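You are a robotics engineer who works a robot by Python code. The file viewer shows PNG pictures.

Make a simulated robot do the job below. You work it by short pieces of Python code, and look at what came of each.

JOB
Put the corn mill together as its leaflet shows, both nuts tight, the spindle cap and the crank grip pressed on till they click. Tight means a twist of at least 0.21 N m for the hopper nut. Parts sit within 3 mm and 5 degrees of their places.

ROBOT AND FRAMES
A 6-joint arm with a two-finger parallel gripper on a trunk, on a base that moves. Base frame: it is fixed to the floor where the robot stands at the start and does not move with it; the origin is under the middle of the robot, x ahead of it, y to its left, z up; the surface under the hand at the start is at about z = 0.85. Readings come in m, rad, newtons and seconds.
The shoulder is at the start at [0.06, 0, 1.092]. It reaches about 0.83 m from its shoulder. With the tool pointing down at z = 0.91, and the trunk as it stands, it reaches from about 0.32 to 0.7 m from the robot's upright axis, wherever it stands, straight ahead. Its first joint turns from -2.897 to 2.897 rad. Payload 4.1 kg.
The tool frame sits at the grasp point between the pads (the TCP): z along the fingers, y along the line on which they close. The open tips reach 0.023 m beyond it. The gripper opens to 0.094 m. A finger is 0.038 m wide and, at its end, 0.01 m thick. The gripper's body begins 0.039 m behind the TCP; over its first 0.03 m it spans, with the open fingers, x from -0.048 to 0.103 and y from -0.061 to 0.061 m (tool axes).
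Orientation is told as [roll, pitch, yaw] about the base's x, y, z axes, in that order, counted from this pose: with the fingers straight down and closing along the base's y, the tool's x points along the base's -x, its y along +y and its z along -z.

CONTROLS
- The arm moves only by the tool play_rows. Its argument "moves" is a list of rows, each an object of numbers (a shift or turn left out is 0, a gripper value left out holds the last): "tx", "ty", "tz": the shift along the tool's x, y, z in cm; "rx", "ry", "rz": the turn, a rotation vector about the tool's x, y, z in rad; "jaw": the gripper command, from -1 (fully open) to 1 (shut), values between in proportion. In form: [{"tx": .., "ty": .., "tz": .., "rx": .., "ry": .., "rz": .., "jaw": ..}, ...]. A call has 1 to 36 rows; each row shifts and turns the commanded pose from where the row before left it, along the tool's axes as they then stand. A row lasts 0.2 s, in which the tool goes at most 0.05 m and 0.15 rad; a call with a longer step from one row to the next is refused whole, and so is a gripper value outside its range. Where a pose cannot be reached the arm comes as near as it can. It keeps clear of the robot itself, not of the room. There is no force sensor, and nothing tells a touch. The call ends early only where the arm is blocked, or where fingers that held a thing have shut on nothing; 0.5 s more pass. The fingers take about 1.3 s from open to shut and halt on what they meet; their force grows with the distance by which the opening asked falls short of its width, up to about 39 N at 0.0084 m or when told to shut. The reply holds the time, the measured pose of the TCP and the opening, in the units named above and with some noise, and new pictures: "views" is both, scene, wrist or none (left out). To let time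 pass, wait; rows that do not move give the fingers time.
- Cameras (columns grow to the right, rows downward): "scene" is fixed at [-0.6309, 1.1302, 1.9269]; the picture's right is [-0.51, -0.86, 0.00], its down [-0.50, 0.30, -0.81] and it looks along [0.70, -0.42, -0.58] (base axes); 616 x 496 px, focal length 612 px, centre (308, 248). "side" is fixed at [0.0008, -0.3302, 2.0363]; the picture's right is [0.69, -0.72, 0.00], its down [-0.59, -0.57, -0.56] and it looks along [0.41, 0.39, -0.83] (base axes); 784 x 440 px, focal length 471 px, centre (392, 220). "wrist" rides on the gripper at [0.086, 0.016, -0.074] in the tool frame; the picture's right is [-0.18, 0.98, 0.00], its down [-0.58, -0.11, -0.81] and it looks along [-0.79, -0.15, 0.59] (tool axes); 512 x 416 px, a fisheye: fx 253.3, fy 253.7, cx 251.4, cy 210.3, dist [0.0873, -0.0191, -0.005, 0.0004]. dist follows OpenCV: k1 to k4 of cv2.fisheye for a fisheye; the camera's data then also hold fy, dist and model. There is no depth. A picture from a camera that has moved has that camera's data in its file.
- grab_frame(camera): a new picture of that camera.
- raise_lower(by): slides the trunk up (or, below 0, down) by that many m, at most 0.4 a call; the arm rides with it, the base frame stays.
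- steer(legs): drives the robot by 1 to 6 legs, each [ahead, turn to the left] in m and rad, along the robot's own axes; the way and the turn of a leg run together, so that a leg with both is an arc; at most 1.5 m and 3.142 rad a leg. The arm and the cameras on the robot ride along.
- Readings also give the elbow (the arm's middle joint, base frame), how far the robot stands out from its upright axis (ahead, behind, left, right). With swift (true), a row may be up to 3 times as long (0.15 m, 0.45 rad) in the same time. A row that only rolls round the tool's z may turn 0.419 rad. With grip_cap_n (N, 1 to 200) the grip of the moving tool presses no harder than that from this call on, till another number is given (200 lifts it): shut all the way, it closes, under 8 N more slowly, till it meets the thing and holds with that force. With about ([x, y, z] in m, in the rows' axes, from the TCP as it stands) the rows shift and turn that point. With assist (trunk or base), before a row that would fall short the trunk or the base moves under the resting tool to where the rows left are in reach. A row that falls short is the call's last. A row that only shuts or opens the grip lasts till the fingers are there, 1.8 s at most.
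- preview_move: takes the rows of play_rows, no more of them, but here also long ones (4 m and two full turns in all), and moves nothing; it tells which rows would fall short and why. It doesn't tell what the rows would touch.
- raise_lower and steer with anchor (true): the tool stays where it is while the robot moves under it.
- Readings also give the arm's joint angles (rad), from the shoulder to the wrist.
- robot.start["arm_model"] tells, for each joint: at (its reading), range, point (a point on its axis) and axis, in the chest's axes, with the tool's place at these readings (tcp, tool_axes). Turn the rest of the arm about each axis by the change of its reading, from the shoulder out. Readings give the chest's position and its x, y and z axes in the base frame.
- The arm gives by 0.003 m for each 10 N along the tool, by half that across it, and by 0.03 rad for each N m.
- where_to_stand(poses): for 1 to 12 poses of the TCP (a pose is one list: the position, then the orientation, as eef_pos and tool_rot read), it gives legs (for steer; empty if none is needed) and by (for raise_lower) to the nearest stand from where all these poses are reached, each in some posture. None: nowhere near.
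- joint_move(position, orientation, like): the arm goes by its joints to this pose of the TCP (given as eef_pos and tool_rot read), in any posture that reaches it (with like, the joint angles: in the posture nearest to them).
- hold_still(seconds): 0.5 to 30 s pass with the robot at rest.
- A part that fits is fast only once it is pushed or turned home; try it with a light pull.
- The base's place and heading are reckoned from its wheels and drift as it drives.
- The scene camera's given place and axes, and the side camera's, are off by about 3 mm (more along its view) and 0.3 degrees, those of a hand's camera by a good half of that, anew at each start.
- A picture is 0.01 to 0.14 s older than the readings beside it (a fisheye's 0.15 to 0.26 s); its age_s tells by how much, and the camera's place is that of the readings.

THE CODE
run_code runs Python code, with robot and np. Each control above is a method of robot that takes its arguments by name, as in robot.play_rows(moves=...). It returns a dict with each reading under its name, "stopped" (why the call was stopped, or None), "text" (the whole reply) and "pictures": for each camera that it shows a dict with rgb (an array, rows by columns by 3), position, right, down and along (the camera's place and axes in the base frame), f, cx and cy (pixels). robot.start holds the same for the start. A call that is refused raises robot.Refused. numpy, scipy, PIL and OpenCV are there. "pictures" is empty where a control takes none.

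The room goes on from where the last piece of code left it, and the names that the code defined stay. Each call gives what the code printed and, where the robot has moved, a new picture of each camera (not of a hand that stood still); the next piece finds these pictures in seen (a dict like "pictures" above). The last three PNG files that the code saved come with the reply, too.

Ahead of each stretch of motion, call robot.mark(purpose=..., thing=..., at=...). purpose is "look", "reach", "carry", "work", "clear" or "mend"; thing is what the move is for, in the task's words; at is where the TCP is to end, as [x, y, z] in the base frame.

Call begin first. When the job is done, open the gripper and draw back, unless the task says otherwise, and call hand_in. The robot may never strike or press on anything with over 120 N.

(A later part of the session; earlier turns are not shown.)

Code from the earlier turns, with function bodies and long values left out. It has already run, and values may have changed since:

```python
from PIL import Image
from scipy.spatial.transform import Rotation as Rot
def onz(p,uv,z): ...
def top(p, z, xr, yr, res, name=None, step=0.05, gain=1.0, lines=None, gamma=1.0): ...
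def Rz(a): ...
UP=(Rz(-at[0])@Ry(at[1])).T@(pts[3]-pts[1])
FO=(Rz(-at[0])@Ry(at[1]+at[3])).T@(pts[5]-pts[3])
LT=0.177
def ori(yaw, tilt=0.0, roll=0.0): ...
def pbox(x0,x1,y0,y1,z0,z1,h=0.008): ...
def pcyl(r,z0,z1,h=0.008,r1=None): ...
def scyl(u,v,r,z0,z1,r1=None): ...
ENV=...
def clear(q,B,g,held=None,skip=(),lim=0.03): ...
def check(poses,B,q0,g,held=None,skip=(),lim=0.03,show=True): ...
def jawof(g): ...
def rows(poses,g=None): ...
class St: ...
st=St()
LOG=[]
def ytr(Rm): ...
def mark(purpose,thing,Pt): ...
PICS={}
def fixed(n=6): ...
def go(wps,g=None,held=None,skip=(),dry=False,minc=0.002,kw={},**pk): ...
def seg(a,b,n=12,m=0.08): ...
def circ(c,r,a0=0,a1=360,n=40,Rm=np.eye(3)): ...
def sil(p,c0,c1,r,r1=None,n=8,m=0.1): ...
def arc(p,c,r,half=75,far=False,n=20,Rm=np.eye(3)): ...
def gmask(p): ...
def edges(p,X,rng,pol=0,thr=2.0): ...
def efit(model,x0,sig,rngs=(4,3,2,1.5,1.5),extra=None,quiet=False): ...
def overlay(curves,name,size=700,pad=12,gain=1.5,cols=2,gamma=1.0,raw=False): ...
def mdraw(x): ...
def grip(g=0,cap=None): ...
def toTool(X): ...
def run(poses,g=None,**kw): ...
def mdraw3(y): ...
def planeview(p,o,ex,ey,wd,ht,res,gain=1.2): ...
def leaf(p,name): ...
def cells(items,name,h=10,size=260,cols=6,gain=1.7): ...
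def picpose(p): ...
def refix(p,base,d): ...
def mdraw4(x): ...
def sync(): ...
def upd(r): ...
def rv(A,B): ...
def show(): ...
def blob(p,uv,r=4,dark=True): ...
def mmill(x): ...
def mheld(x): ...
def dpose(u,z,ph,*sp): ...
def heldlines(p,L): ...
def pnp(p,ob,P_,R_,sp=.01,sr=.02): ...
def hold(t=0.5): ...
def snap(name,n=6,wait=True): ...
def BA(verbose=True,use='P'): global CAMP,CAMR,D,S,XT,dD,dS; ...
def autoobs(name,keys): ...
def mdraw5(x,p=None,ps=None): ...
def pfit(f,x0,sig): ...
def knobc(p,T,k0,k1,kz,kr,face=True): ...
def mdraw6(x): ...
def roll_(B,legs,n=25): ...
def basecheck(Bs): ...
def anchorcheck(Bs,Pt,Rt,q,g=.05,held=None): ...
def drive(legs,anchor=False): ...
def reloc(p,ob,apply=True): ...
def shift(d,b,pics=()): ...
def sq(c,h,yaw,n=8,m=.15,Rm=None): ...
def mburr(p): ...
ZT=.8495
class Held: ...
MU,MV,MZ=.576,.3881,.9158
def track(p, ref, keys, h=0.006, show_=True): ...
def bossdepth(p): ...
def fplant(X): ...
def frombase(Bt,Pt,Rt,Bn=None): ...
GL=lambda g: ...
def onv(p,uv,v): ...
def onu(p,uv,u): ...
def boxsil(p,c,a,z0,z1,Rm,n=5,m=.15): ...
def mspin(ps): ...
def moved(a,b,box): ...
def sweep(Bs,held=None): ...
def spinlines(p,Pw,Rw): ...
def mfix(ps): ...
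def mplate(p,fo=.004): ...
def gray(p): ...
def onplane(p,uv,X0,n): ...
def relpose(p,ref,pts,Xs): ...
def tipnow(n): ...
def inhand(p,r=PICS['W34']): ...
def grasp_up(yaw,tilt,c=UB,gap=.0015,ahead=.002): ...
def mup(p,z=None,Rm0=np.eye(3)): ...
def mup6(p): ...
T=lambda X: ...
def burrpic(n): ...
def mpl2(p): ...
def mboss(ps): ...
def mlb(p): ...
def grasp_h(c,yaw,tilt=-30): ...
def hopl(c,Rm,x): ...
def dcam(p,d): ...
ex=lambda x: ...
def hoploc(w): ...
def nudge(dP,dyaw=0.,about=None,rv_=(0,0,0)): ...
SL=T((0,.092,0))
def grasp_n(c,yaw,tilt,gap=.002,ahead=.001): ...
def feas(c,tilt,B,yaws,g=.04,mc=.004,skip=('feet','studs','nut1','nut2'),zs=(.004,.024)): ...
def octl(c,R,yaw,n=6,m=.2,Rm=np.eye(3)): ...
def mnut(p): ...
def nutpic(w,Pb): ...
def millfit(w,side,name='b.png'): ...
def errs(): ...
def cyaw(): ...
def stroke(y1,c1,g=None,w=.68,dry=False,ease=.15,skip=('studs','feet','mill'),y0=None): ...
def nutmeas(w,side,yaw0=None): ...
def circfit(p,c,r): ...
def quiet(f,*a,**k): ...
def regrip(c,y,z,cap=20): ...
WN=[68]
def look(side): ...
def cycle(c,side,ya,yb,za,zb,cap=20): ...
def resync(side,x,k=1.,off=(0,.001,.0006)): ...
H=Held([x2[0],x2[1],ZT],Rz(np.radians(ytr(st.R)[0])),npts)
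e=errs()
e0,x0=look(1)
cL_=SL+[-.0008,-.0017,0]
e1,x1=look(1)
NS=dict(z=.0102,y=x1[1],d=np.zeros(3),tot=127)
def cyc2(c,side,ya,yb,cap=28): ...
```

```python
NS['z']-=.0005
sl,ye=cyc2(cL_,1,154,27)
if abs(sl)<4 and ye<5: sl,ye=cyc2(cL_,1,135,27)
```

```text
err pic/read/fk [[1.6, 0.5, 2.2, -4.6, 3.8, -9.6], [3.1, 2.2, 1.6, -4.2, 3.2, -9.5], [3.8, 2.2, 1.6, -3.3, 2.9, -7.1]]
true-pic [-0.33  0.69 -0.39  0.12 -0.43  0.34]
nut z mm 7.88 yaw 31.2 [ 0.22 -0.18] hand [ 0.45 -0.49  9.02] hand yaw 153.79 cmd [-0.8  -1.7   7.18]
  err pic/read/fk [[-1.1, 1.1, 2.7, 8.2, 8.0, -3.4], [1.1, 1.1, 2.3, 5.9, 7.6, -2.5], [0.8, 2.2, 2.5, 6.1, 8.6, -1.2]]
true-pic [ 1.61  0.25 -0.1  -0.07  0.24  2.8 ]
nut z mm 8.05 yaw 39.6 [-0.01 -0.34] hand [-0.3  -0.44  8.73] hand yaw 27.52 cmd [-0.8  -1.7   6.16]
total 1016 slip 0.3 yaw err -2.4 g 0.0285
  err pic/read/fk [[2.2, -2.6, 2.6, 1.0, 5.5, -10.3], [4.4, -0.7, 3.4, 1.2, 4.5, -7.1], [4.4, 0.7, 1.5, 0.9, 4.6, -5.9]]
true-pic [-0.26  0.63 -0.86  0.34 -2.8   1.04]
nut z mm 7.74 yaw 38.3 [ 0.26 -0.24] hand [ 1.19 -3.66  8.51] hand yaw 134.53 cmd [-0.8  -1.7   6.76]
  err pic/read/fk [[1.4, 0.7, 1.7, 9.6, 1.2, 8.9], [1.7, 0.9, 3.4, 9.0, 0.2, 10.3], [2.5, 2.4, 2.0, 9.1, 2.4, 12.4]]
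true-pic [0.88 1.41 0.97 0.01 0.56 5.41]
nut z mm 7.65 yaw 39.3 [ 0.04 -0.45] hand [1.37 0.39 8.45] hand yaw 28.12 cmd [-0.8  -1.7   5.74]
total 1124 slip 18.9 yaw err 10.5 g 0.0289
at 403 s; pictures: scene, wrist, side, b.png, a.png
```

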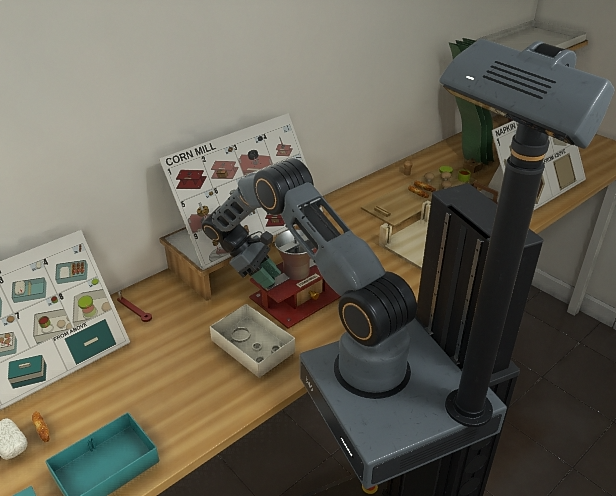

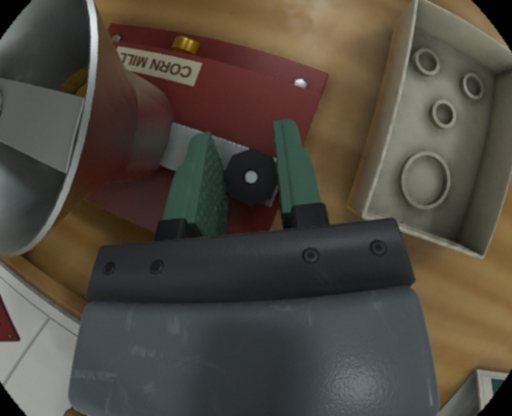

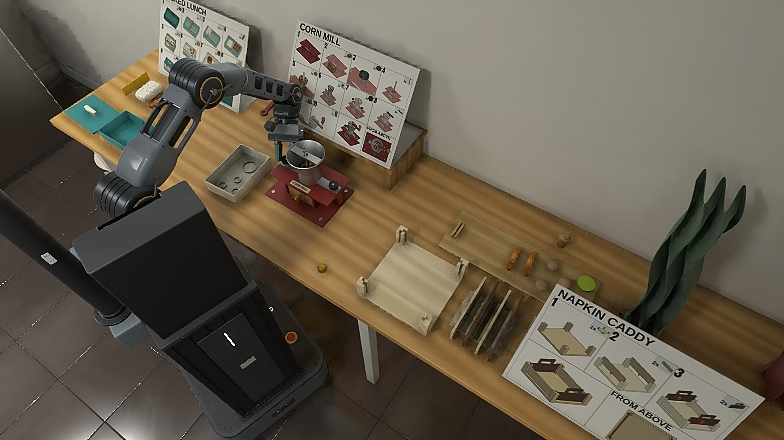

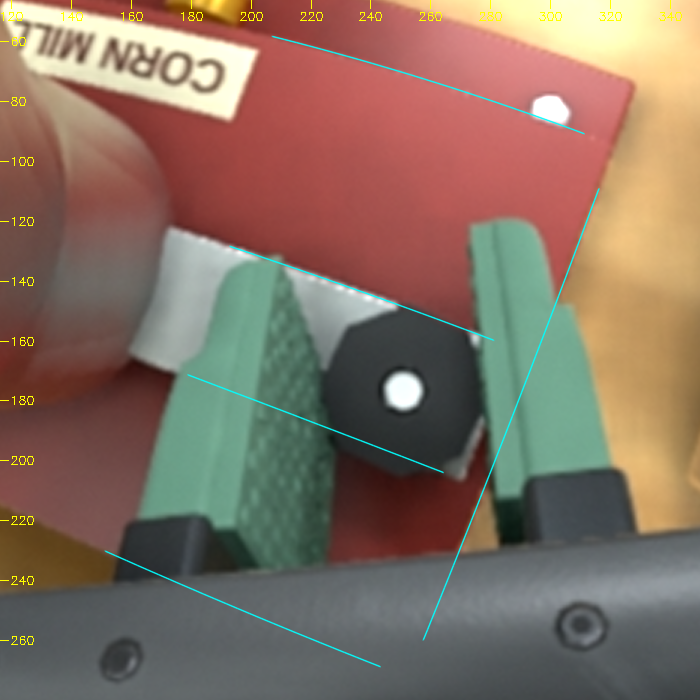

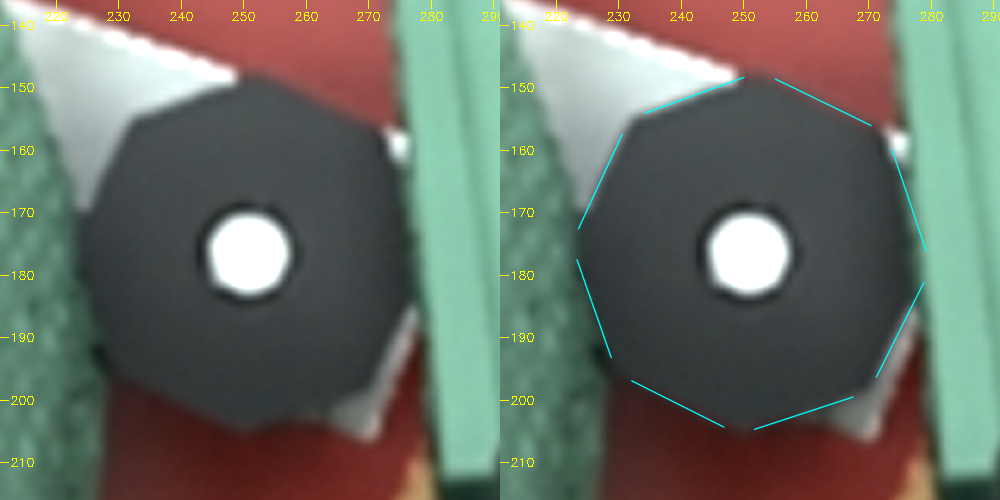

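```python
mark('clear','hopper nut',st.cP+[.02,.03,.05])
errs(); quiet(grip,.042,200); e,x=look(1)
sync(); st.cP=st.cP-[.0005,.001,.001]
ENV['nutL']=scyl(SL[0],SL[1],.015,MZ,MZ+.025)
S,D=fixed(12)
ims=[top(p,.857,(.72,.90),(.70,.84),.0003,gain=1.6,step=.02) for p in (S,D,PICS['W92'],PICS['W17'])]
Image.fromarray(np.hstack(ims)).save('a.png')
hub=np.array([.7527,.752,ZT]); cy=8.3; dr=np.array([np.cos(np.radians(cy)),np.sin(np.radians(cy)),0])
for s in (.035,.045):
    for tilt in (0,5,10):
        R=ori(cy,tilt); Pt=hub+dr*s+[0,0,.001]; Pt=Pt+[0,0,-min((R@[a,0,.023])[2] for a in(-.019,.019))]; print(s,tilt,Pt,end=' '); check([(Pt+[0,0,z],R) for z in (.15,.05,0)],st.B,st.q,.035,skip=('table',))
```

```text
err pic/read/fk [[1.3, 0.7, 1.7, 10.0, 0.8, 4.6], [1.7, 1.0, 3.4, 10.7, -0.0, 6.9], [2.8, 3.1, 2.5, 10.6, 2.3, 9.8]]
W 111 g 0.0415
  err pic/read/fk [[2.8, 0.3, 2.4, 3.2, -1.5, -9.0], [4.5, -0.3, 2.2, 0.5, -2.0, -8.3], [4.4, 1.8, 2.2, 2.1, -1.5, -5.7]]
true-pic [ 1.11  0.47  0.69 -0.02  0.02  2.62]
nut z mm 8.38 yaw 39.4 [ 0.1  -0.27] hand [ 3.07 -0.95  8.87] hand yaw 26.76 cmd [-0.8  -1.7   5.74]
0.035 0 [0.7873 0.7571 0.8735] unreachable at 0 [0.7873 0.7571 1.0235]
unreachable at 1 [0.7873 0.7571 0.9235]
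unreachable at 2 [0.7873 0.7571 0.8735]
Traceback (most recent call last):
  File "code155", line 11, in <module>
    R=ori(cy,tilt); Pt=hub+dr*s+[0,0,.001]; Pt=Pt+[0,0,-min((R@[a,0,.023])[2] for a in(-.019,.019))]; print(s,tilt,Pt,end=' '); check([(Pt+[0,0,z],R) for z in (.15,.05,0)],st.B,st.q,.035,skip=('table',))
                                                                                                                                ~~~~~^^^^^^^^^^^^^^^^^^^^^^^^^^^^^^^^^^^^^^^^^^^^^^^^^^^^^^^^^^^^^^^^^^^^^^
  File "code16", line 75, in check
    if show: print('n',len(poses),'qend',np.round(q,2),'max dq',round(mx,2),'min|q6|',round(min(abs(a[5]) for a in Q),2),'min q4',round(min(a[3] for a in Q),2)); print(sorted(worst.items(),key=lambda a:a[1][0]))
                                                                                            ~~~^^^^^^^^^^^^^^^^^^^^^^
ValueError: min() iterable argument is empty
at 404 s; pictures: scene, wrist, side, b.png, a.png
```

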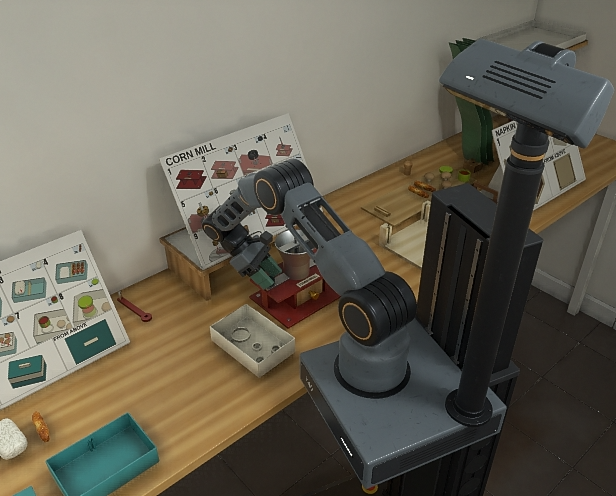

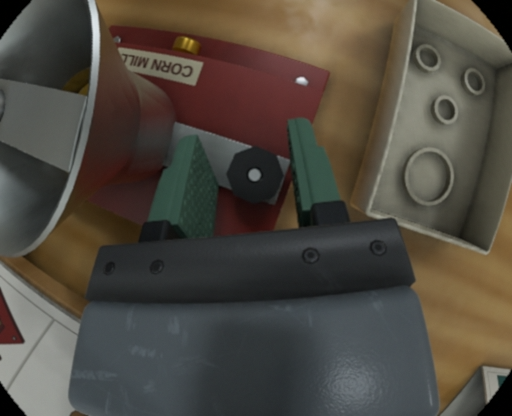

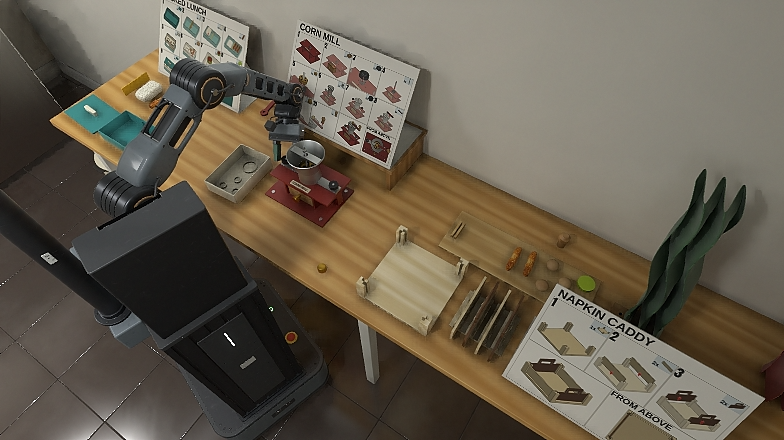

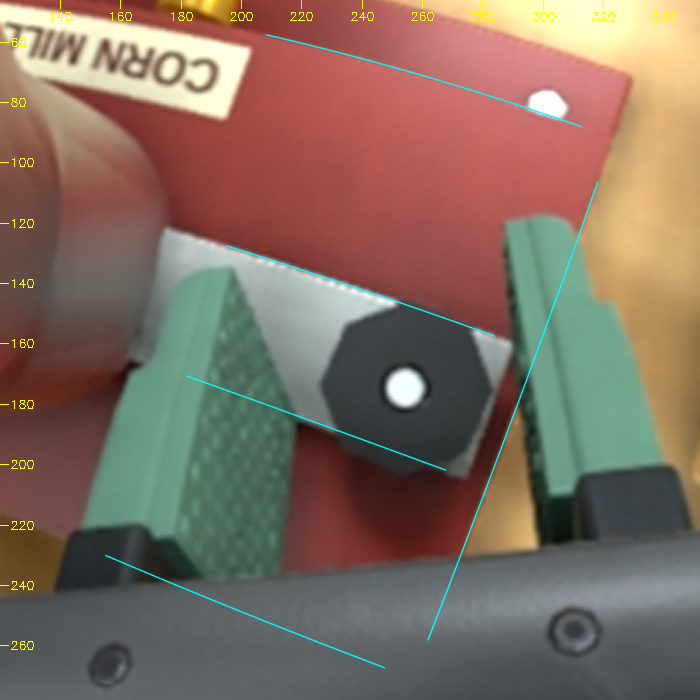

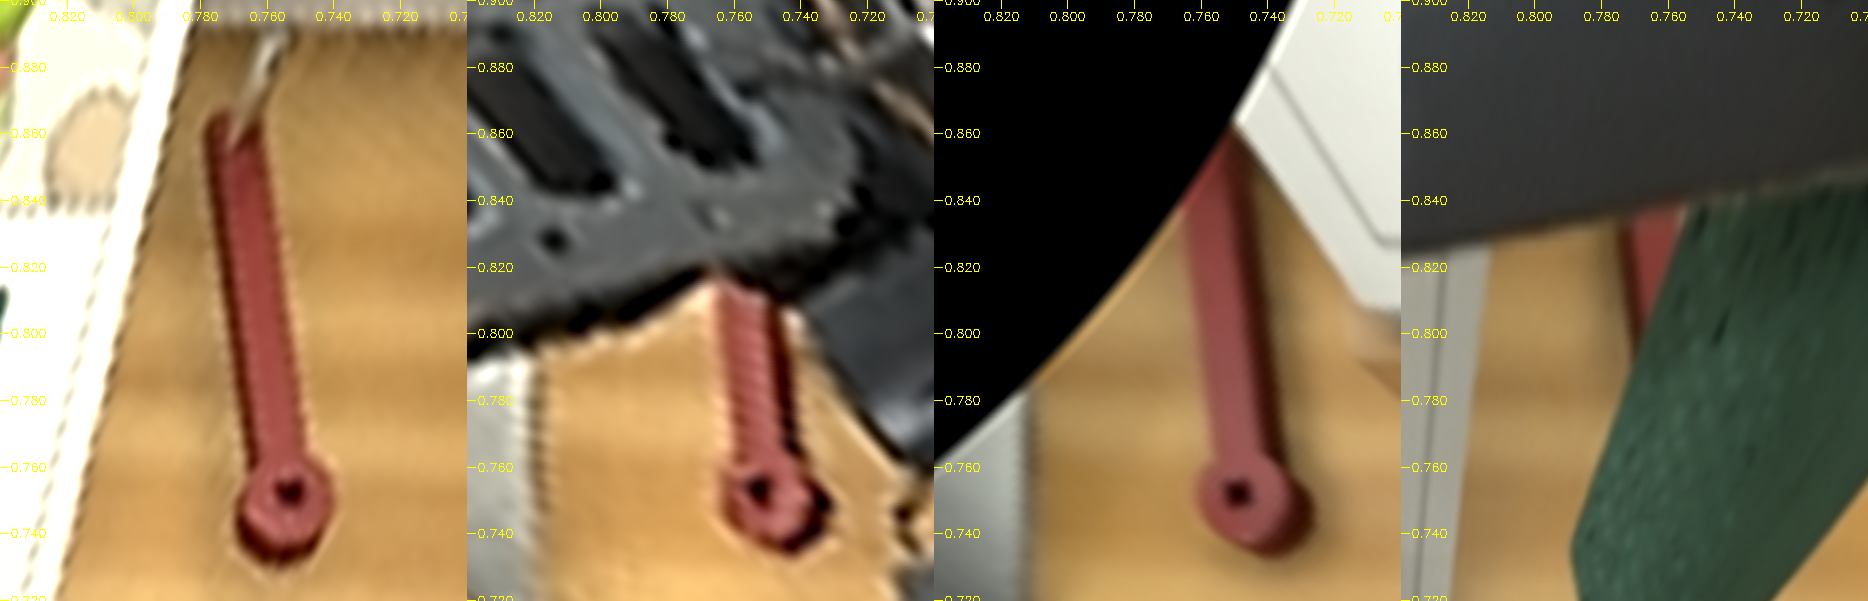

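```python
def grasp_c(s,tilt,roll=0,gap=.001,yaw=None):
    R=ori(cy if yaw is None else yaw,tilt,roll); tipc=hub+dr*s; Pt=tipc-R@[0,0,.023]; Pt[2]=ZT+gap-min((R@[a,b,.023])[2] for a in(-.019,.019) for b in (-.017,.017)); return Pt,R
for s in (.033,):
    for tilt in (3,6,9,12,15,20):
        Pt,R=grasp_c(s,tilt); print(s,tilt,Pt,end=' ')
        try: check([(Pt-R[:,2]*z,R) for z in (.15,.05,0)],st.B,st.q,.03,skip=('table',))
        except ValueError: pass
print(LT,UP,FO,np.linalg.norm(UP)+np.linalg.norm(FO))
for legs in ([[.05,0]],[[.1,0]],[[.1,.2]],[[.15,.3]]): basecheck(roll_(st.B,legs))
```

```text
0.033 3 [0.7842 0.7566 0.8745] unreachable at 2 [0.7842 0.7566 0.8745]
n 3 qend [ 0.94  1.48  0.    0.34 -0.01  1.28  0.19] max dq 0.9 min|q6| 1.28 min q4 0.34
[(('body', 'lunchleaf'), (0.0149, 1)), (('flan', 'lunchleaf'), (0.0264, 1)), (('wrist', 'lunchleaf'), (0.0271, 1))]
0.033 6 [0.783  0.7564 0.8754] n 3 qend [ 0.94  1.52  0.    0.4  -0.02  1.11  0.2 ] max dq 0.63 min|q6| 1.08 min q4 0.4
[(('wrist', 'lunchleaf'), (0.0137, 2)), (('body', 'lunchleaf'), (0.015, 2)), (('flan', 'lunchleaf'), (0.0269, 2))]
0.033 9 [0.7818 0.7562 0.8762] n 3 qend [ 0.93  1.41  0.    0.62 -0.04  0.96  0.21] max dq 0.54 min|q6| 0.95 min q4 0.62
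[(('body', 'lunchleaf'), (0.0155, 2)), (('wrist', 'lunchleaf'), (0.0217, 2)), (('flan', 'lunchleaf'), (0.0277, 2))]
0.033 12 [0.7806 0.7561 0.8769] n 3 qend [ 0.93  1.35  0.    0.75 -0.05  0.84  0.23] max dq 0.57 min|q6| 0.83 min q4 0.75
[(('body', 'lunchleaf'), (0.0159, 2)), (('wrist', 'lunchleaf'), (0.0282, 2)), (('flan', 'lunchleaf'), (0.0285, 2))]
0.033 15 [0.7795 0.7559 0.8776] n 3 qend [ 0.93  1.3   0.    0.85 -0.08  0.73  0.25] max dq 0.68 min|q6| 0.73 min q4 0.85
[(('body', 'lunchleaf'), (0.0165, 2)), (('flan', 'lunchleaf'), (0.0293, 2))]
0.033 20 [0.7776 0.7556 0.8786] n 3 qend [ 0.92  1.24  0.    0.99 -0.13  0.57  0.3 ] max dq 0.86 min|q6| 0.57 min q4 0.99
[(('body', 'lunchleaf'), (0.0173, 2))]
0.177 [0.0362 0.     0.3122] [-0.0362  0.      0.3369] 0.6531004773067177
end [0.1549 0.5341 1.2695 1.1545] 72.73794102907365 min leg/col/plat [0.1131 0.0636 0.0049] [ 0 25 25]
end [0.1697 0.5819 1.2695 1.1545] 72.73794102907365 min leg/col/plat [ 0.1131  0.0488 -0.0095] [ 0 25 25]
end [0.16   0.5842 1.4695 1.1545] 84.19709693169013 min leg/col/plat [0.1131 0.0318 0.0197] [ 0 25  2]
end [0.1625 0.6341 1.5695 1.1545] 89.92667488299836 min leg/col/plat [0.1131 0.0176 0.0197] [ 0 25  1]
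at 404 s; pictures: none, as the robot has not moved
```

```python
Pg,Rg=grasp_c(.035,10)
mark('reach','crank',Pg)
wp=[(st.cP+[.003,.022,.04],st.cR,.1),([.63,.66,1.03],ori(16,-15),.22),(Pg-Rg[:,2]*.11+[-.01,0,0],Rg,.22),(Pg-Rg[:,2]*.04,Rg,.12)]
go(wp,g=([0,.3,1],[.042,.042,.034]),blend=[.02,.08,.04],v=.22)
w=snap('W112'); WN[0]=113; show()
Image.fromarray(w['rgb']).resize((1024,832),Image.BICUBIC).save('a.png'); top(w,.858,(.72,.88),(.71,.81),.0002,'b.png',gain=1.6,step=.01);
```

```text
n 17 qend [ 0.93  1.26  0.    0.79 -0.04  0.92  0.22] max dq 0.11 min|q6| 0.91 min q4 0.79
[(('fing', 'nutL'), (0.0035, 0)), (('fing', 'feet'), (0.0055, 0)), (('fing', 'mill'), (0.0088, 0)), (('body', 'hopper'), (0.0106, 0)), (('wrist', 'cornleaf'), (0.0137, 0)), (('fing', 'hopper'), (0.014, 0)), (('fing', 'studs'), (0.0147, 0)), (('body', 'lunchleaf'), (0.0163, 16)), (('fing', 'drawer'), (0.0283, 0)), (('flan', 'lunchleaf'), (0.0287, 16)), (('bodyC', 'riser'), (0.0295, 0)), (('bodyC', 'cornleaf'), (0.0299, 0))]
t 407.7 stopped None P [0.7745 0.7552 0.9164] ytr [8.41 9.87 0.13] g 0.0354 q [ 0.927  1.271  0.     0.775 -0.04   0.929  0.213] B [0.1399 0.4864 1.2695 1.1545]
  pic-cmd mm [-2.  -0.3  0.6] mrad [1.9 2.6 2.3]  pic-read mm [-1.6 -0.6  0.1] [2.3 0.1 1.7]
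t 408.2 stopped None P [0.7744 0.7555 0.916 ] ytr [8.41 9.88 0.13] g 0.0354 q [ 0.927  1.271  0.     0.777 -0.04   0.927  0.215] B [0.1401 0.4865 1.2695 1.1545]
  pic-cmd mm [-2.1  0.1  0.1] mrad [1.9 2.3 2.3]  pic-read mm [-1.6 -0.6  0.2] [ 2.3 -0.2  1.6]
at 408 s; pictures: scene, wrist, side, a.png, b.png
```

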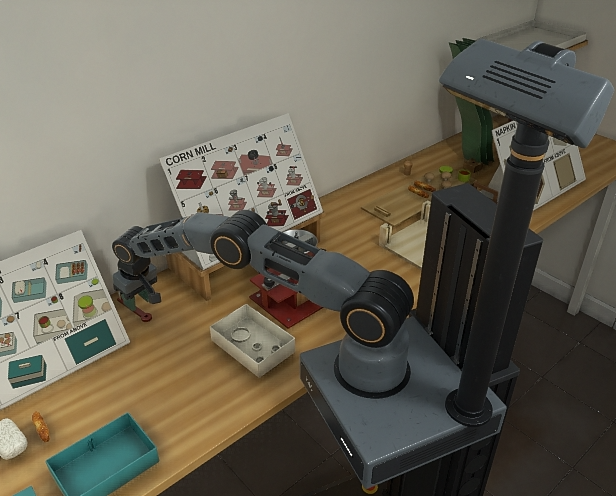

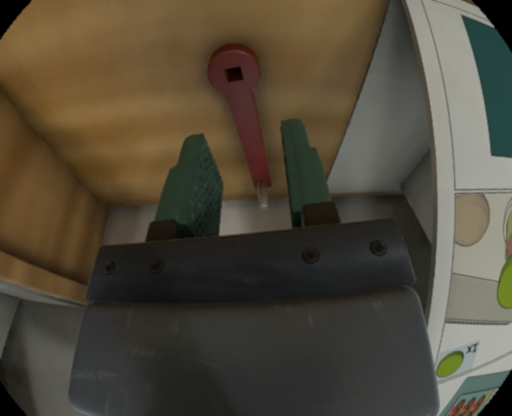

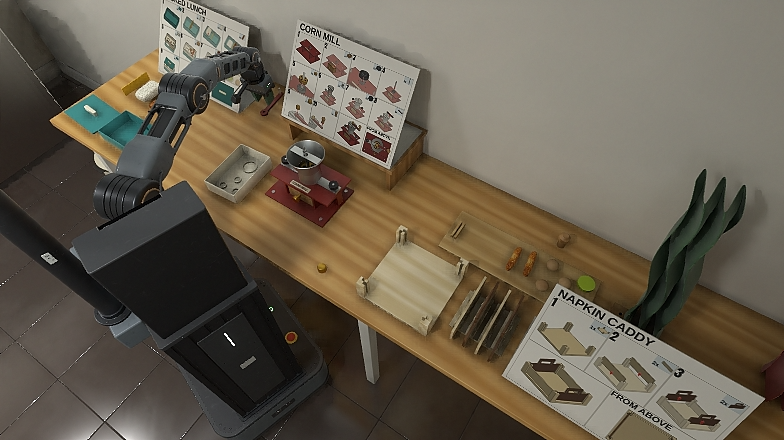

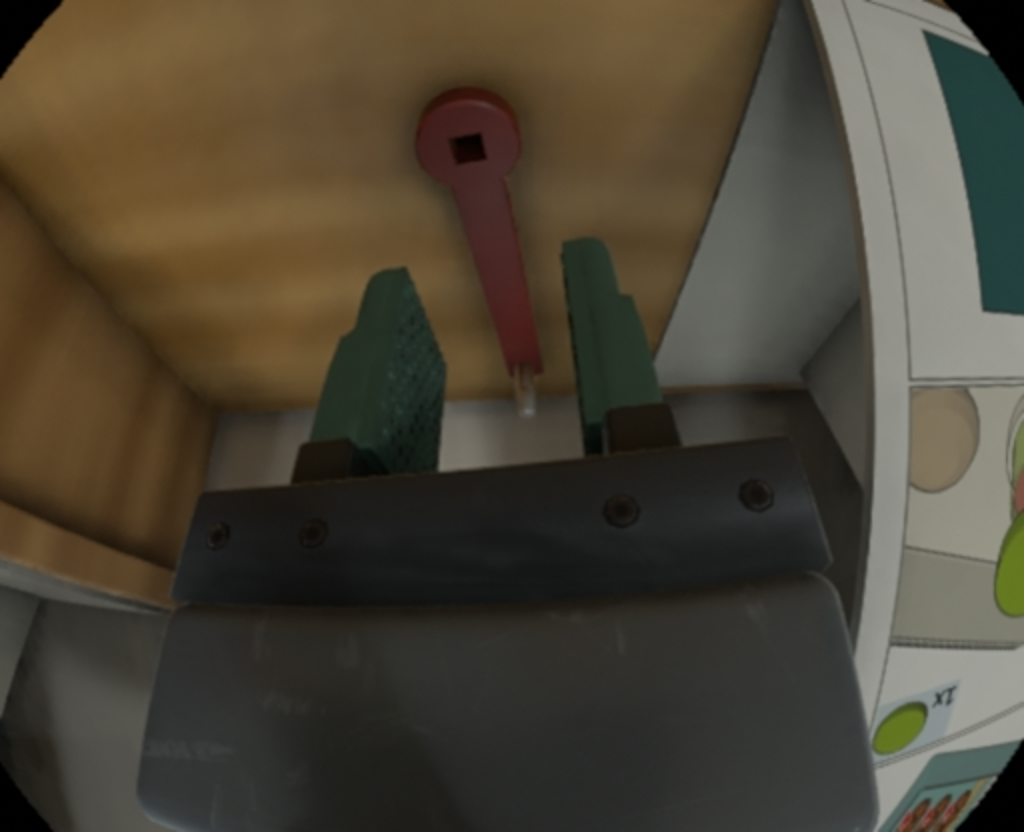

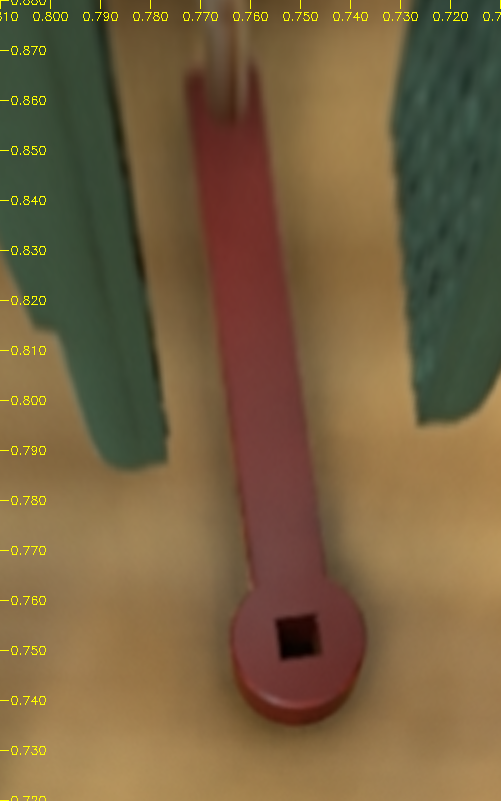

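```python
def crl(p,c,Rm,x):
    h,r,a,wd,L,ph=x; A=lambda *X:np.array(c)+Rm@np.array(X,float)
    return [circ(A(0,0,h),r,45,100,8,Rm),circ(A(0,0,h),r,-100,-45,8,Rm),circ(A(0,0,h),r-.0004,130,230,12,Rm),circ(A(0,0,0.0003),r,120,230,16,Rm),seg(A(.014,wd,h),A(L,wd,h),24),seg(A(.014,-wd,h),A(L,-wd,h),24)]+sq(A(0,0,h),a,0,Rm=Rm)+sil(p,A(L,0,h+.006),A(L,0,h+ph),.004)
m=lambda x:[(w,l) for l in crl(w,[x[0],x[1],ZT],Rz(x[2]),x[3:])]
xc=efit(m,[.7527,.7504,np.radians(7.7),.008,.0133,.0042,.007,.107,.028],[.002,.002,.03,.002,.001,.0005,.001,.002,.0001],rngs=(3,2,1.5,1.5)); print(np.degrees(xc[2])); overlay(m(xc),'a.png',gain=2,size=900,raw=True)
```

```text
fit [0.75332, 0.75034, 0.13923, 0.00717, 0.01419, 0.00416, 0.00773, 0.10287, 0.028] 
  sd [0.00016, 6e-05, 0.00134, 0.0003, 0.00011, 7e-05, 7e-05, 0.00171, 0.0001] n 138 med px 0.34
7.977564717223537
at 408 s; pictures: a.png
```

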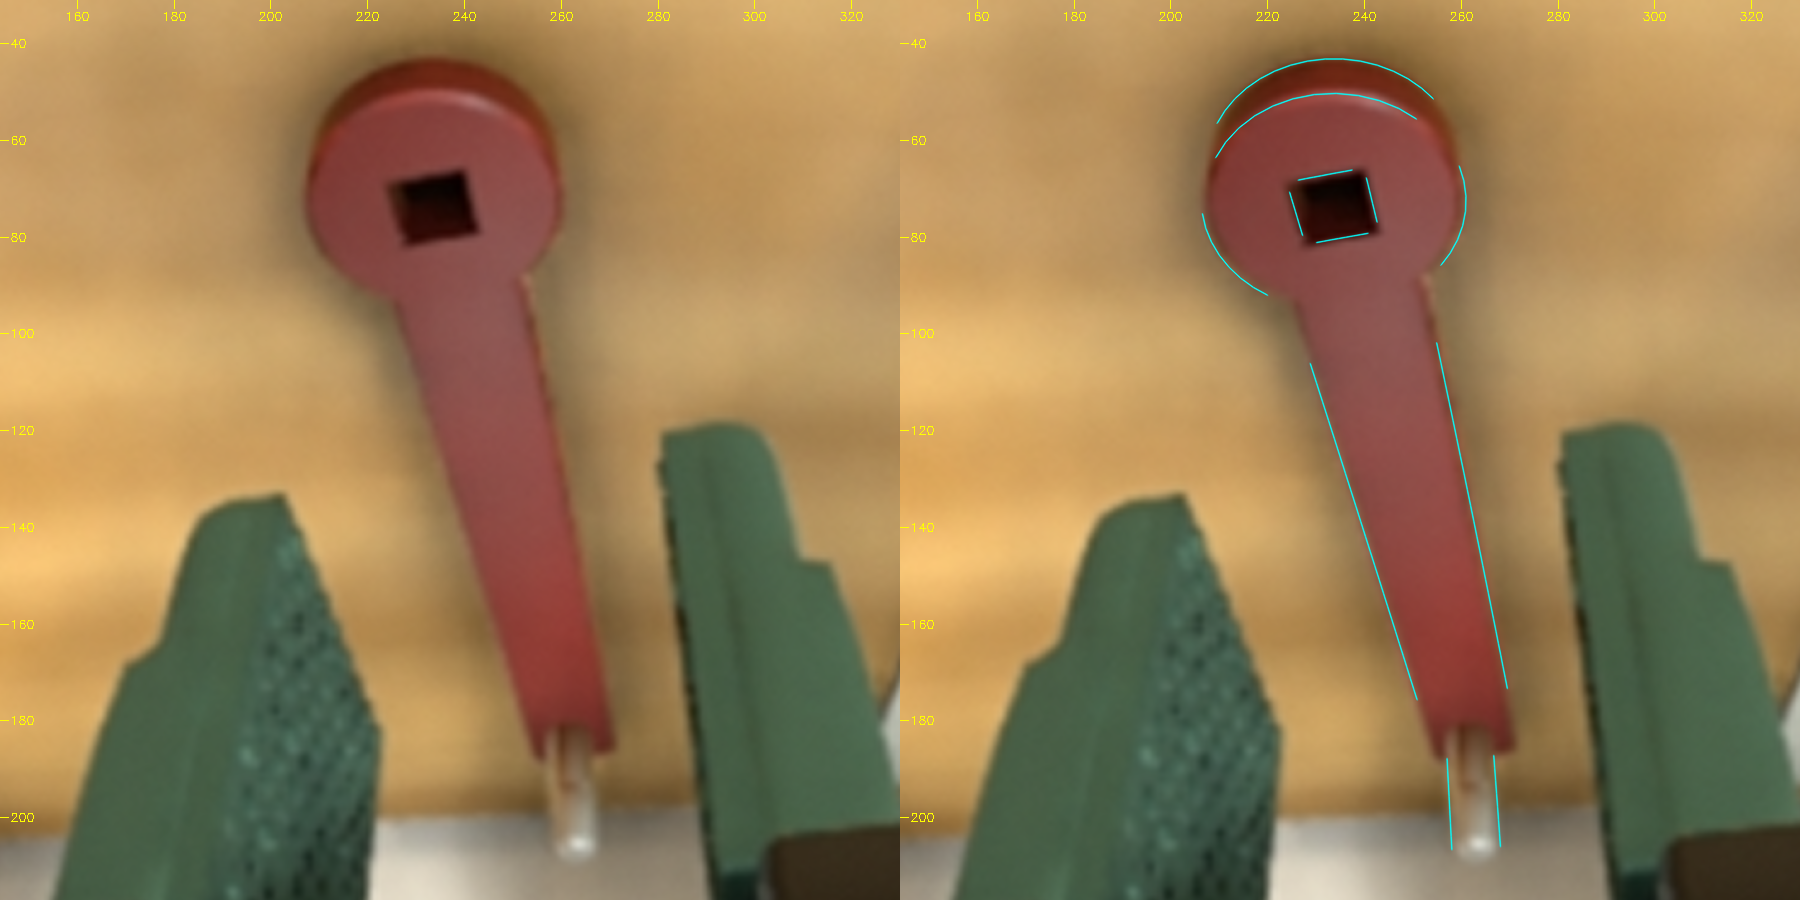

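```python
hub=np.array([xc[0],xc[1],ZT]); cy=np.degrees(xc[2]); dr=np.array([np.cos(xc[2]),np.sin(xc[2]),0])
Pg,Rg=grasp_c(.037,10,gap=0); mark('reach','crank',Pg)
go([(Pg+[.0005,0,.014],Rg,.08),(Pg+[.0015,0,0],Rg,.035)],blend=.008,skip=('table',))
print(toTool(hub),(st.P+st.R@[.019,0,.023]-hub)@dr,st.P+st.R@[.019,0,.023])
w=snap('W113'); WN[0]=114; show()
w0=PICS['W112']
m=lambda x:[(w0,l) for l in crl(w0,[x[0],x[1],x[9]],Rz(x[2]),x[3:9])]+[(w,l) for l in crl(w,[x[0]+x[10],x[1]+x[11],x[9]+x[12]],Rz(x[2]),x[3:9])]
xc2=efit(m,[*xc,ZT,0,0,0],[.002,.002,.03,.002,.001,.0005,.001,.004,.0001,.002,.001,.001,.0007],rngs=(3,2,1.5,1.5)); overlay(m(xc2),'a.png',gain=2,size=800)
h2=np.array([xc2[0]+xc2[10],xc2[1]+xc2[11],xc2[9]+xc2[12]]); print(toTool(h2),(st.P+st.R@[.019,0,.023]-h2)@Rz(xc2[2]))
```

```text
n 6 qend [ 0.94  1.43  0.    0.58 -0.04  0.95  0.21] max dq 0.08 min|q6| 0.92 min q4 0.58
[(('body', 'lunchleaf'), (0.0163, 0)), (('wrist', 'lunchleaf'), (0.0185, 5)), (('flan', 'lunchleaf'), (0.0287, 0))]
t 409.6 stopped None P [0.7866 0.7555 0.8757] ytr [7.81 9.79 0.17] g 0.0354 q [ 0.934  1.449  0.     0.55  -0.038  0.979  0.213] B [0.14   0.4865 1.2695 1.1545]
  pic-cmd mm [-0.9  0.6  0.2] mrad [ 2.4  4.1 -2.4]  pic-read mm [-0.9 -1.4 -0.1] [ 3.3 -2.4 -2.6]
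[ 0.0377 -0.0007  0.0201] 0.01890716138792125 [0.772  0.7536 0.8498]
t 410.1 stopped None P [0.7866 0.7554 0.8755] ytr [7.82 9.81 0.18] g 0.0354 q [ 0.934  1.449  0.     0.55  -0.038  0.977  0.213] B [0.14   0.4864 1.2695 1.1545]
  pic-cmd mm [-0.9  0.4  0.1] mrad [ 2.6  3.7 -2.2]  pic-read mm [-0.9 -1.5 -0.1] [ 3.5 -2.8 -2.5]
fit [0.75472, 0.75019, 0.13998, 0.00808, 0.01434, 0.00431, 0.00763, 0.10276, 0.028, 0.84671, 0.00042, 0.00098, -0.00014] 
  sd [0.00107, 0.00012, 0.00086, 0.00025, 0.00021, 7e-05, 0.00012, 0.00179, 0.0001, 0.00175, 0.00028, 7e-05, 0.00054] n 248 med px 0.27
[0.0362 0.0001 0.0231] [ 0.017  -0.0001  0.0031]
at 410 s; pictures: scene, wrist, side, a.png
```

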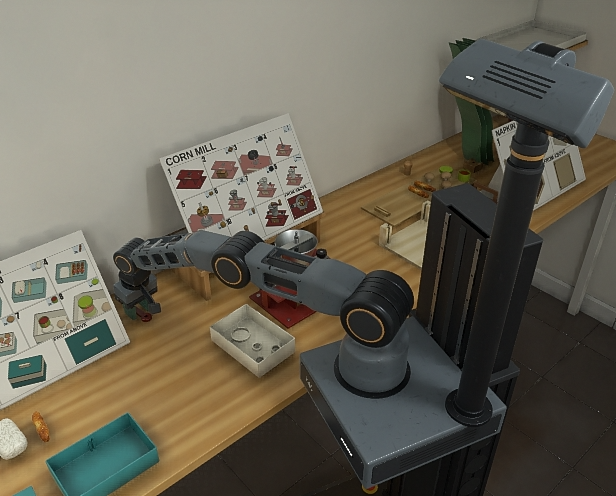

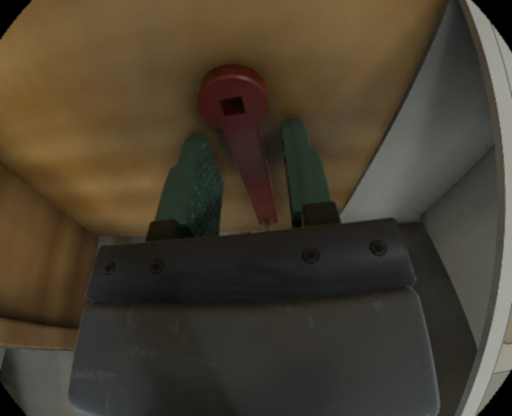

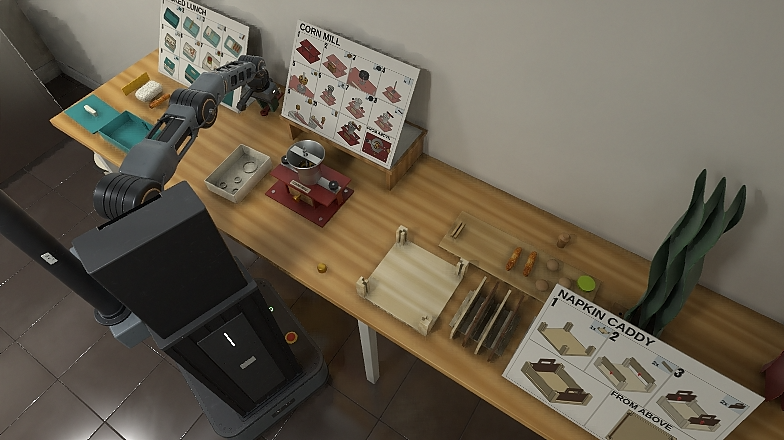

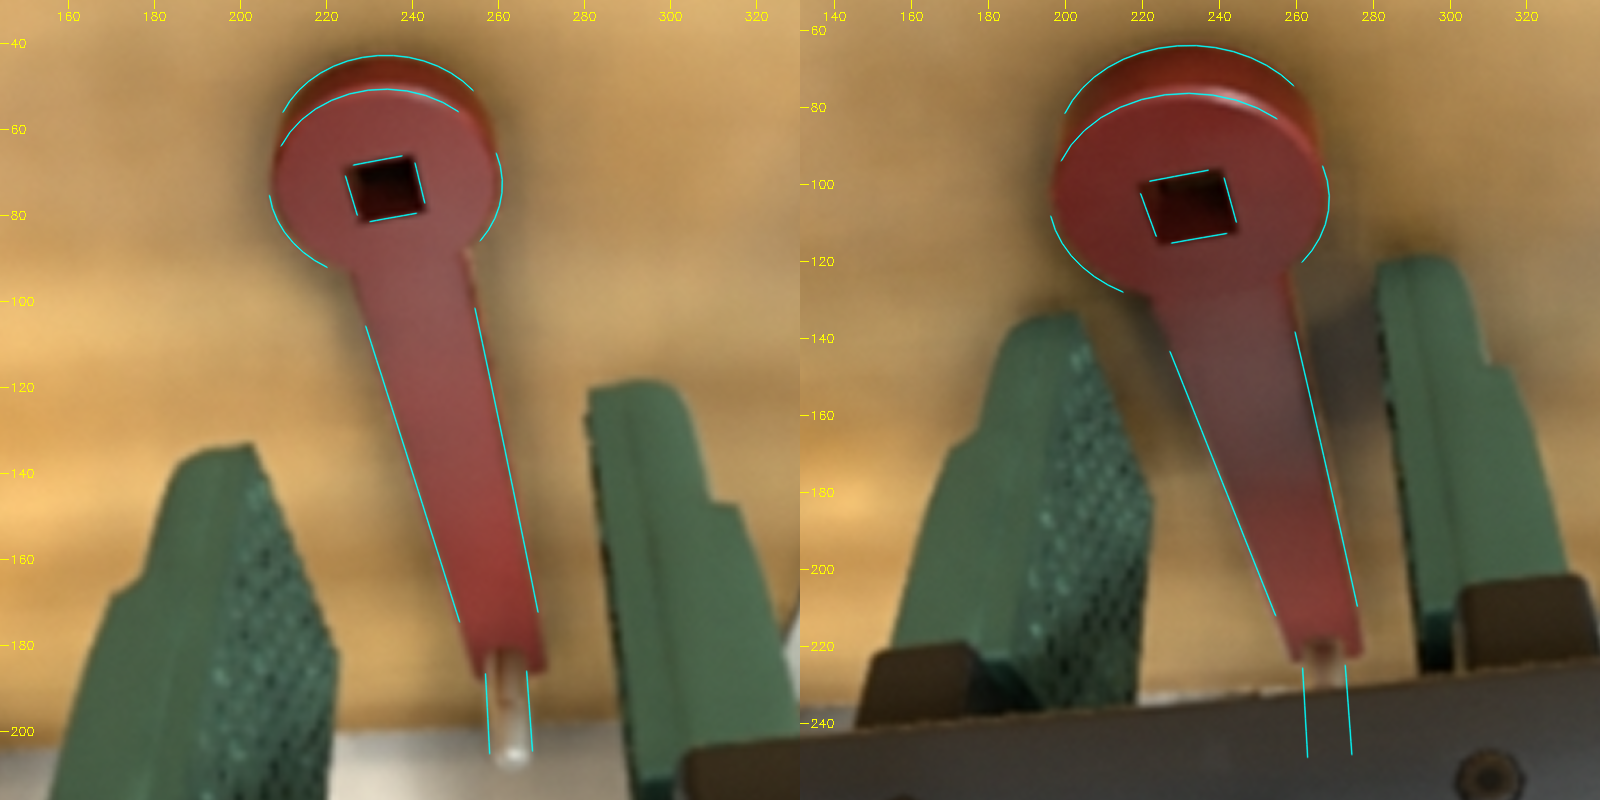

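```python
run([(st.cP,st.cR),(st.cP+[0,0,-.0022],st.cR)])
grip(0); w=snap('W114'); WN[0]=115; show()
def crl(p,c,Rm,x):
    h,r,a,wd,L,ph=x; A=lambda *X:np.array(c)+Rm@np.array(X,float)
    return [circ(A(0,0,h-.0003),r,45,100,8,Rm),circ(A(0,0,h-.0003),r,-100,-45,8,Rm),circ(A(0,0,0.0003),r,120,230,16,Rm),seg(A(.012,wd,h),A(L,wd,h),24),seg(A(.012,-wd,h),A(L,-wd,h),24)]+sq(A(0,0,h),a,0,Rm=Rm)
w1=PICS['W113']
m=lambda x:[(w0,l) for l in crl(w0,[x[0],x[1],x[9]],Rz(x[2]),x[3:9])]+[(w1,l) for l in crl(w1,[x[0]+x[10],x[1]+x[11],x[9]+x[12]],Rz(x[2]),x[3:9])]+[(w,l) for l in crl(w,[x[0]+x[13],x[1]+x[14],x[9]+x[15]],Rz(x[2]+x[16]),x[3:9])]
xc3=efit(m,[*xc2[:9],ZT-.0015,0,0,0,0,0,0,0],[.002,.002,.03,.002,.001,.0005,.001,.0001,.0001,.002,.001,.001,.0007,.001,.001,.0007,.01],rngs=(3,2,1.5,1.5)); overlay(m(xc3),'a.png',gain=2,size=600,cols=3)
h3=np.array([xc3[0]+xc3[13],xc3[1]+xc3[14],xc3[9]+xc3[15]]); print(toTool(h3),(st.P+st.R@[.019,0,.023]-h3)@Rz(xc3[2]))
```

```text
t 410.5 stopped None P [0.7868 0.7554 0.8754] ytr [7.82 9.84 0.18] g 0.0354 q [ 0.934  1.454  0.     0.541 -0.038  0.981  0.213] B [0.1397 0.4863 1.2695 1.1545]
  pic-cmd mm [-0.7  0.5  2.1] mrad [ 2.6  3.2 -2.2]  pic-read mm [-0.8 -1.4 -0.1] [ 3.5 -3.3 -2.5]
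t 411.5 stopped None P [0.7851 0.7547 0.8758] ytr [7.93 9.81 0.04] g 0.0155 q [ 0.935  1.454  0.     0.541 -0.038  0.981  0.211] B [0.1397 0.4862 1.2695 1.1545]
  pic-cmd mm [-2.4 -0.2  2.5] mrad [ 0.1  3.4 -0.7]  pic-read mm [-2.2 -1.6  0.3] [ 1. -3. -1.]
t 412.0 stopped None P [0.7851 0.7548 0.8757] ytr [7.9  9.8  0.03] g 0.0155 q [ 0.935  1.454  0.     0.541 -0.038  0.983  0.213] B [0.1397 0.4863 1.2695 1.1545]
  pic-cmd mm [-2.4 -0.1  2.5] mrad [ 0.1  3.5 -1.2]  pic-read mm [-2.1 -1.7  0.2] [ 1.  -2.9 -1.5]
fit [0.75439, 0.75028, 0.13994, 0.0087, 0.01407, 0.0043, 0.00757, 0.10276, 0.028, 0.84692, 0.00061, 0.00093, -0.00075, 6e-05, -0.00016, 0.00034, 0.00391] 
  sd [0.00095, 0.0001, 0.00085, 0.00022, 0.00019, 6e-05, 0.00011, 0.0001, 0.0001, 0.00154, 0.00029, 7e-05, 0.00055, 0.0004, 0.0001, 0.00056, 0.00207] n 265 med px 0.22
[ 0.0354 -0.0005  0.0228] [0.0162 0.0004 0.0026]
at 412 s; pictures: scene, wrist, side, a.png
```

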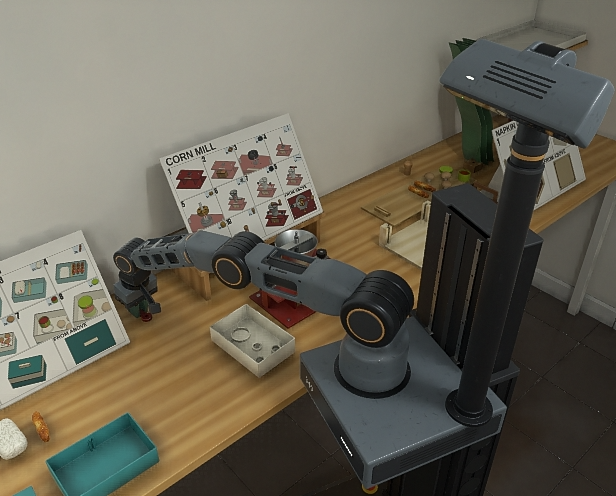

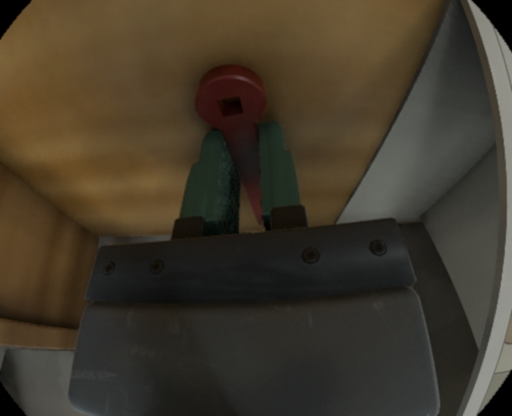

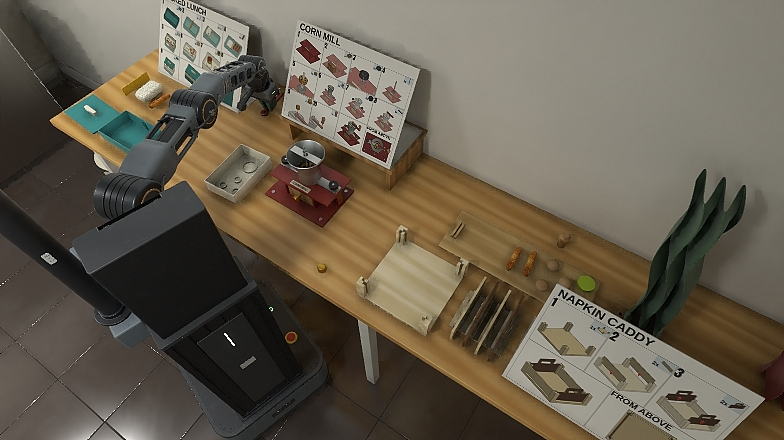

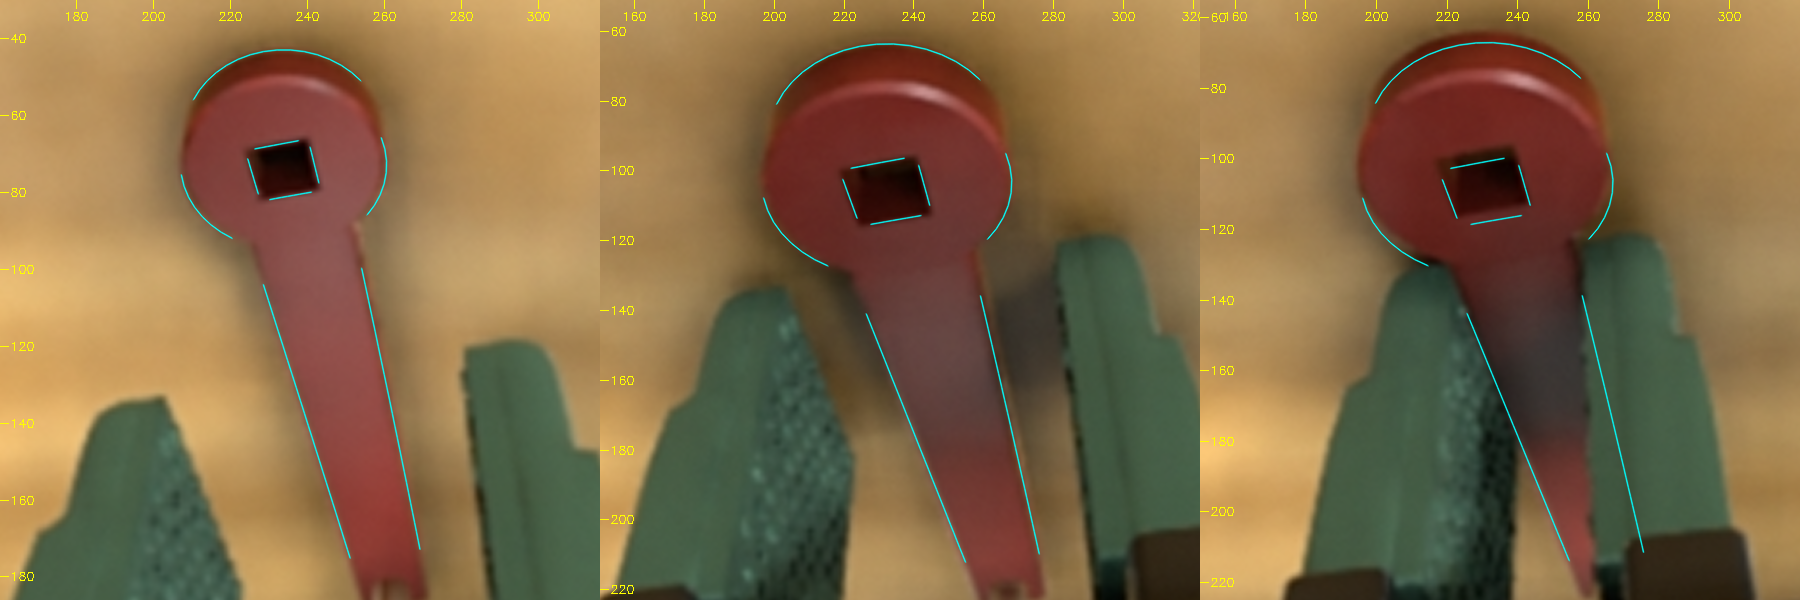

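```python
zc=(st.P+st.R@[.019,0,.023])[2]-.0002; c=onz(w,(230.8,106.0),zc+.0085)
m=lambda x:[(w,l) for i,l in enumerate(crl(w,[x[0],x[1],zc],Rz(x[2]),x[3:9])) if i!=3]
xc4=efit(m,[c[0],c[1],np.radians(7.9),.0085,.0138,.0042,.0074,.1028,.028],[.002,.002,.003,.001,.001,.0005,.001,.0001,.0001]); overlay(m(xc4),'b.png',gain=2,size=700)
cx=xc4[3:9]
cpts=np.vstack([pcyl(.014,0,.0085,.005),pbox(.012,.112,-.0075,.0075,0,.0085),pcyl(.004,.008,.037,.005)+[.105,0,0]])
H=Held([xc4[0],xc4[1],zc],Rz(xc4[2]),cpts); print(H.p)
# spindle top from the last nut pictures
for k in ('W58',):
    q=quiet(hoploc,PICS[k]) if False else PICS[k]
wp=[(st.cP+[-.012,-.002,.07],st.cR,.12),H.at([.66,.66,1.03],-15,.2),H.at([.585,.47,1.075],-75,.2),H.at([MU-.001,MV-.001,1.075],-90.3,.15),H.at([MU-.001,MV-.001,1.052],-90.3,.06)]
pk=dict(held=H.pts,skip=('table',),blend=[.04,.08,.06,.015],v=.2,w=.6)
go(wp,dry=True,**pk);
```

```text
fit [0.75094, 0.75017, 0.13691, 0.00861, 0.01344, 0.00419, 0.00682, 0.1028, 0.028] 
  sd [0.00014, 4e-05, 0.00299, 0.0002, 0.00011, 4e-05, 0.00026, 0.0001, 0.0001] n 75 med px 0.14
[0.0384 0.0001 0.0198]
n 24 qend [ 1.64  0.41  0.    1.81 -0.21  0.87  1.34] max dq 0.17 min|q6| 0.84 min q4 0.57
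[(('held', 'cornleaf'), (-0.0026, 10)), (('held', 'spindle'), (0.004, 23)), (('fing', 'spindle'), (0.0163, 23)), (('body', 'lunchleaf'), (0.0169, 0)), (('wrist', 'lunchleaf'), (0.0177, 0)), (('flan', 'lunchleaf'), (0.0291, 0))]
at 412 s; pictures: b.png
```

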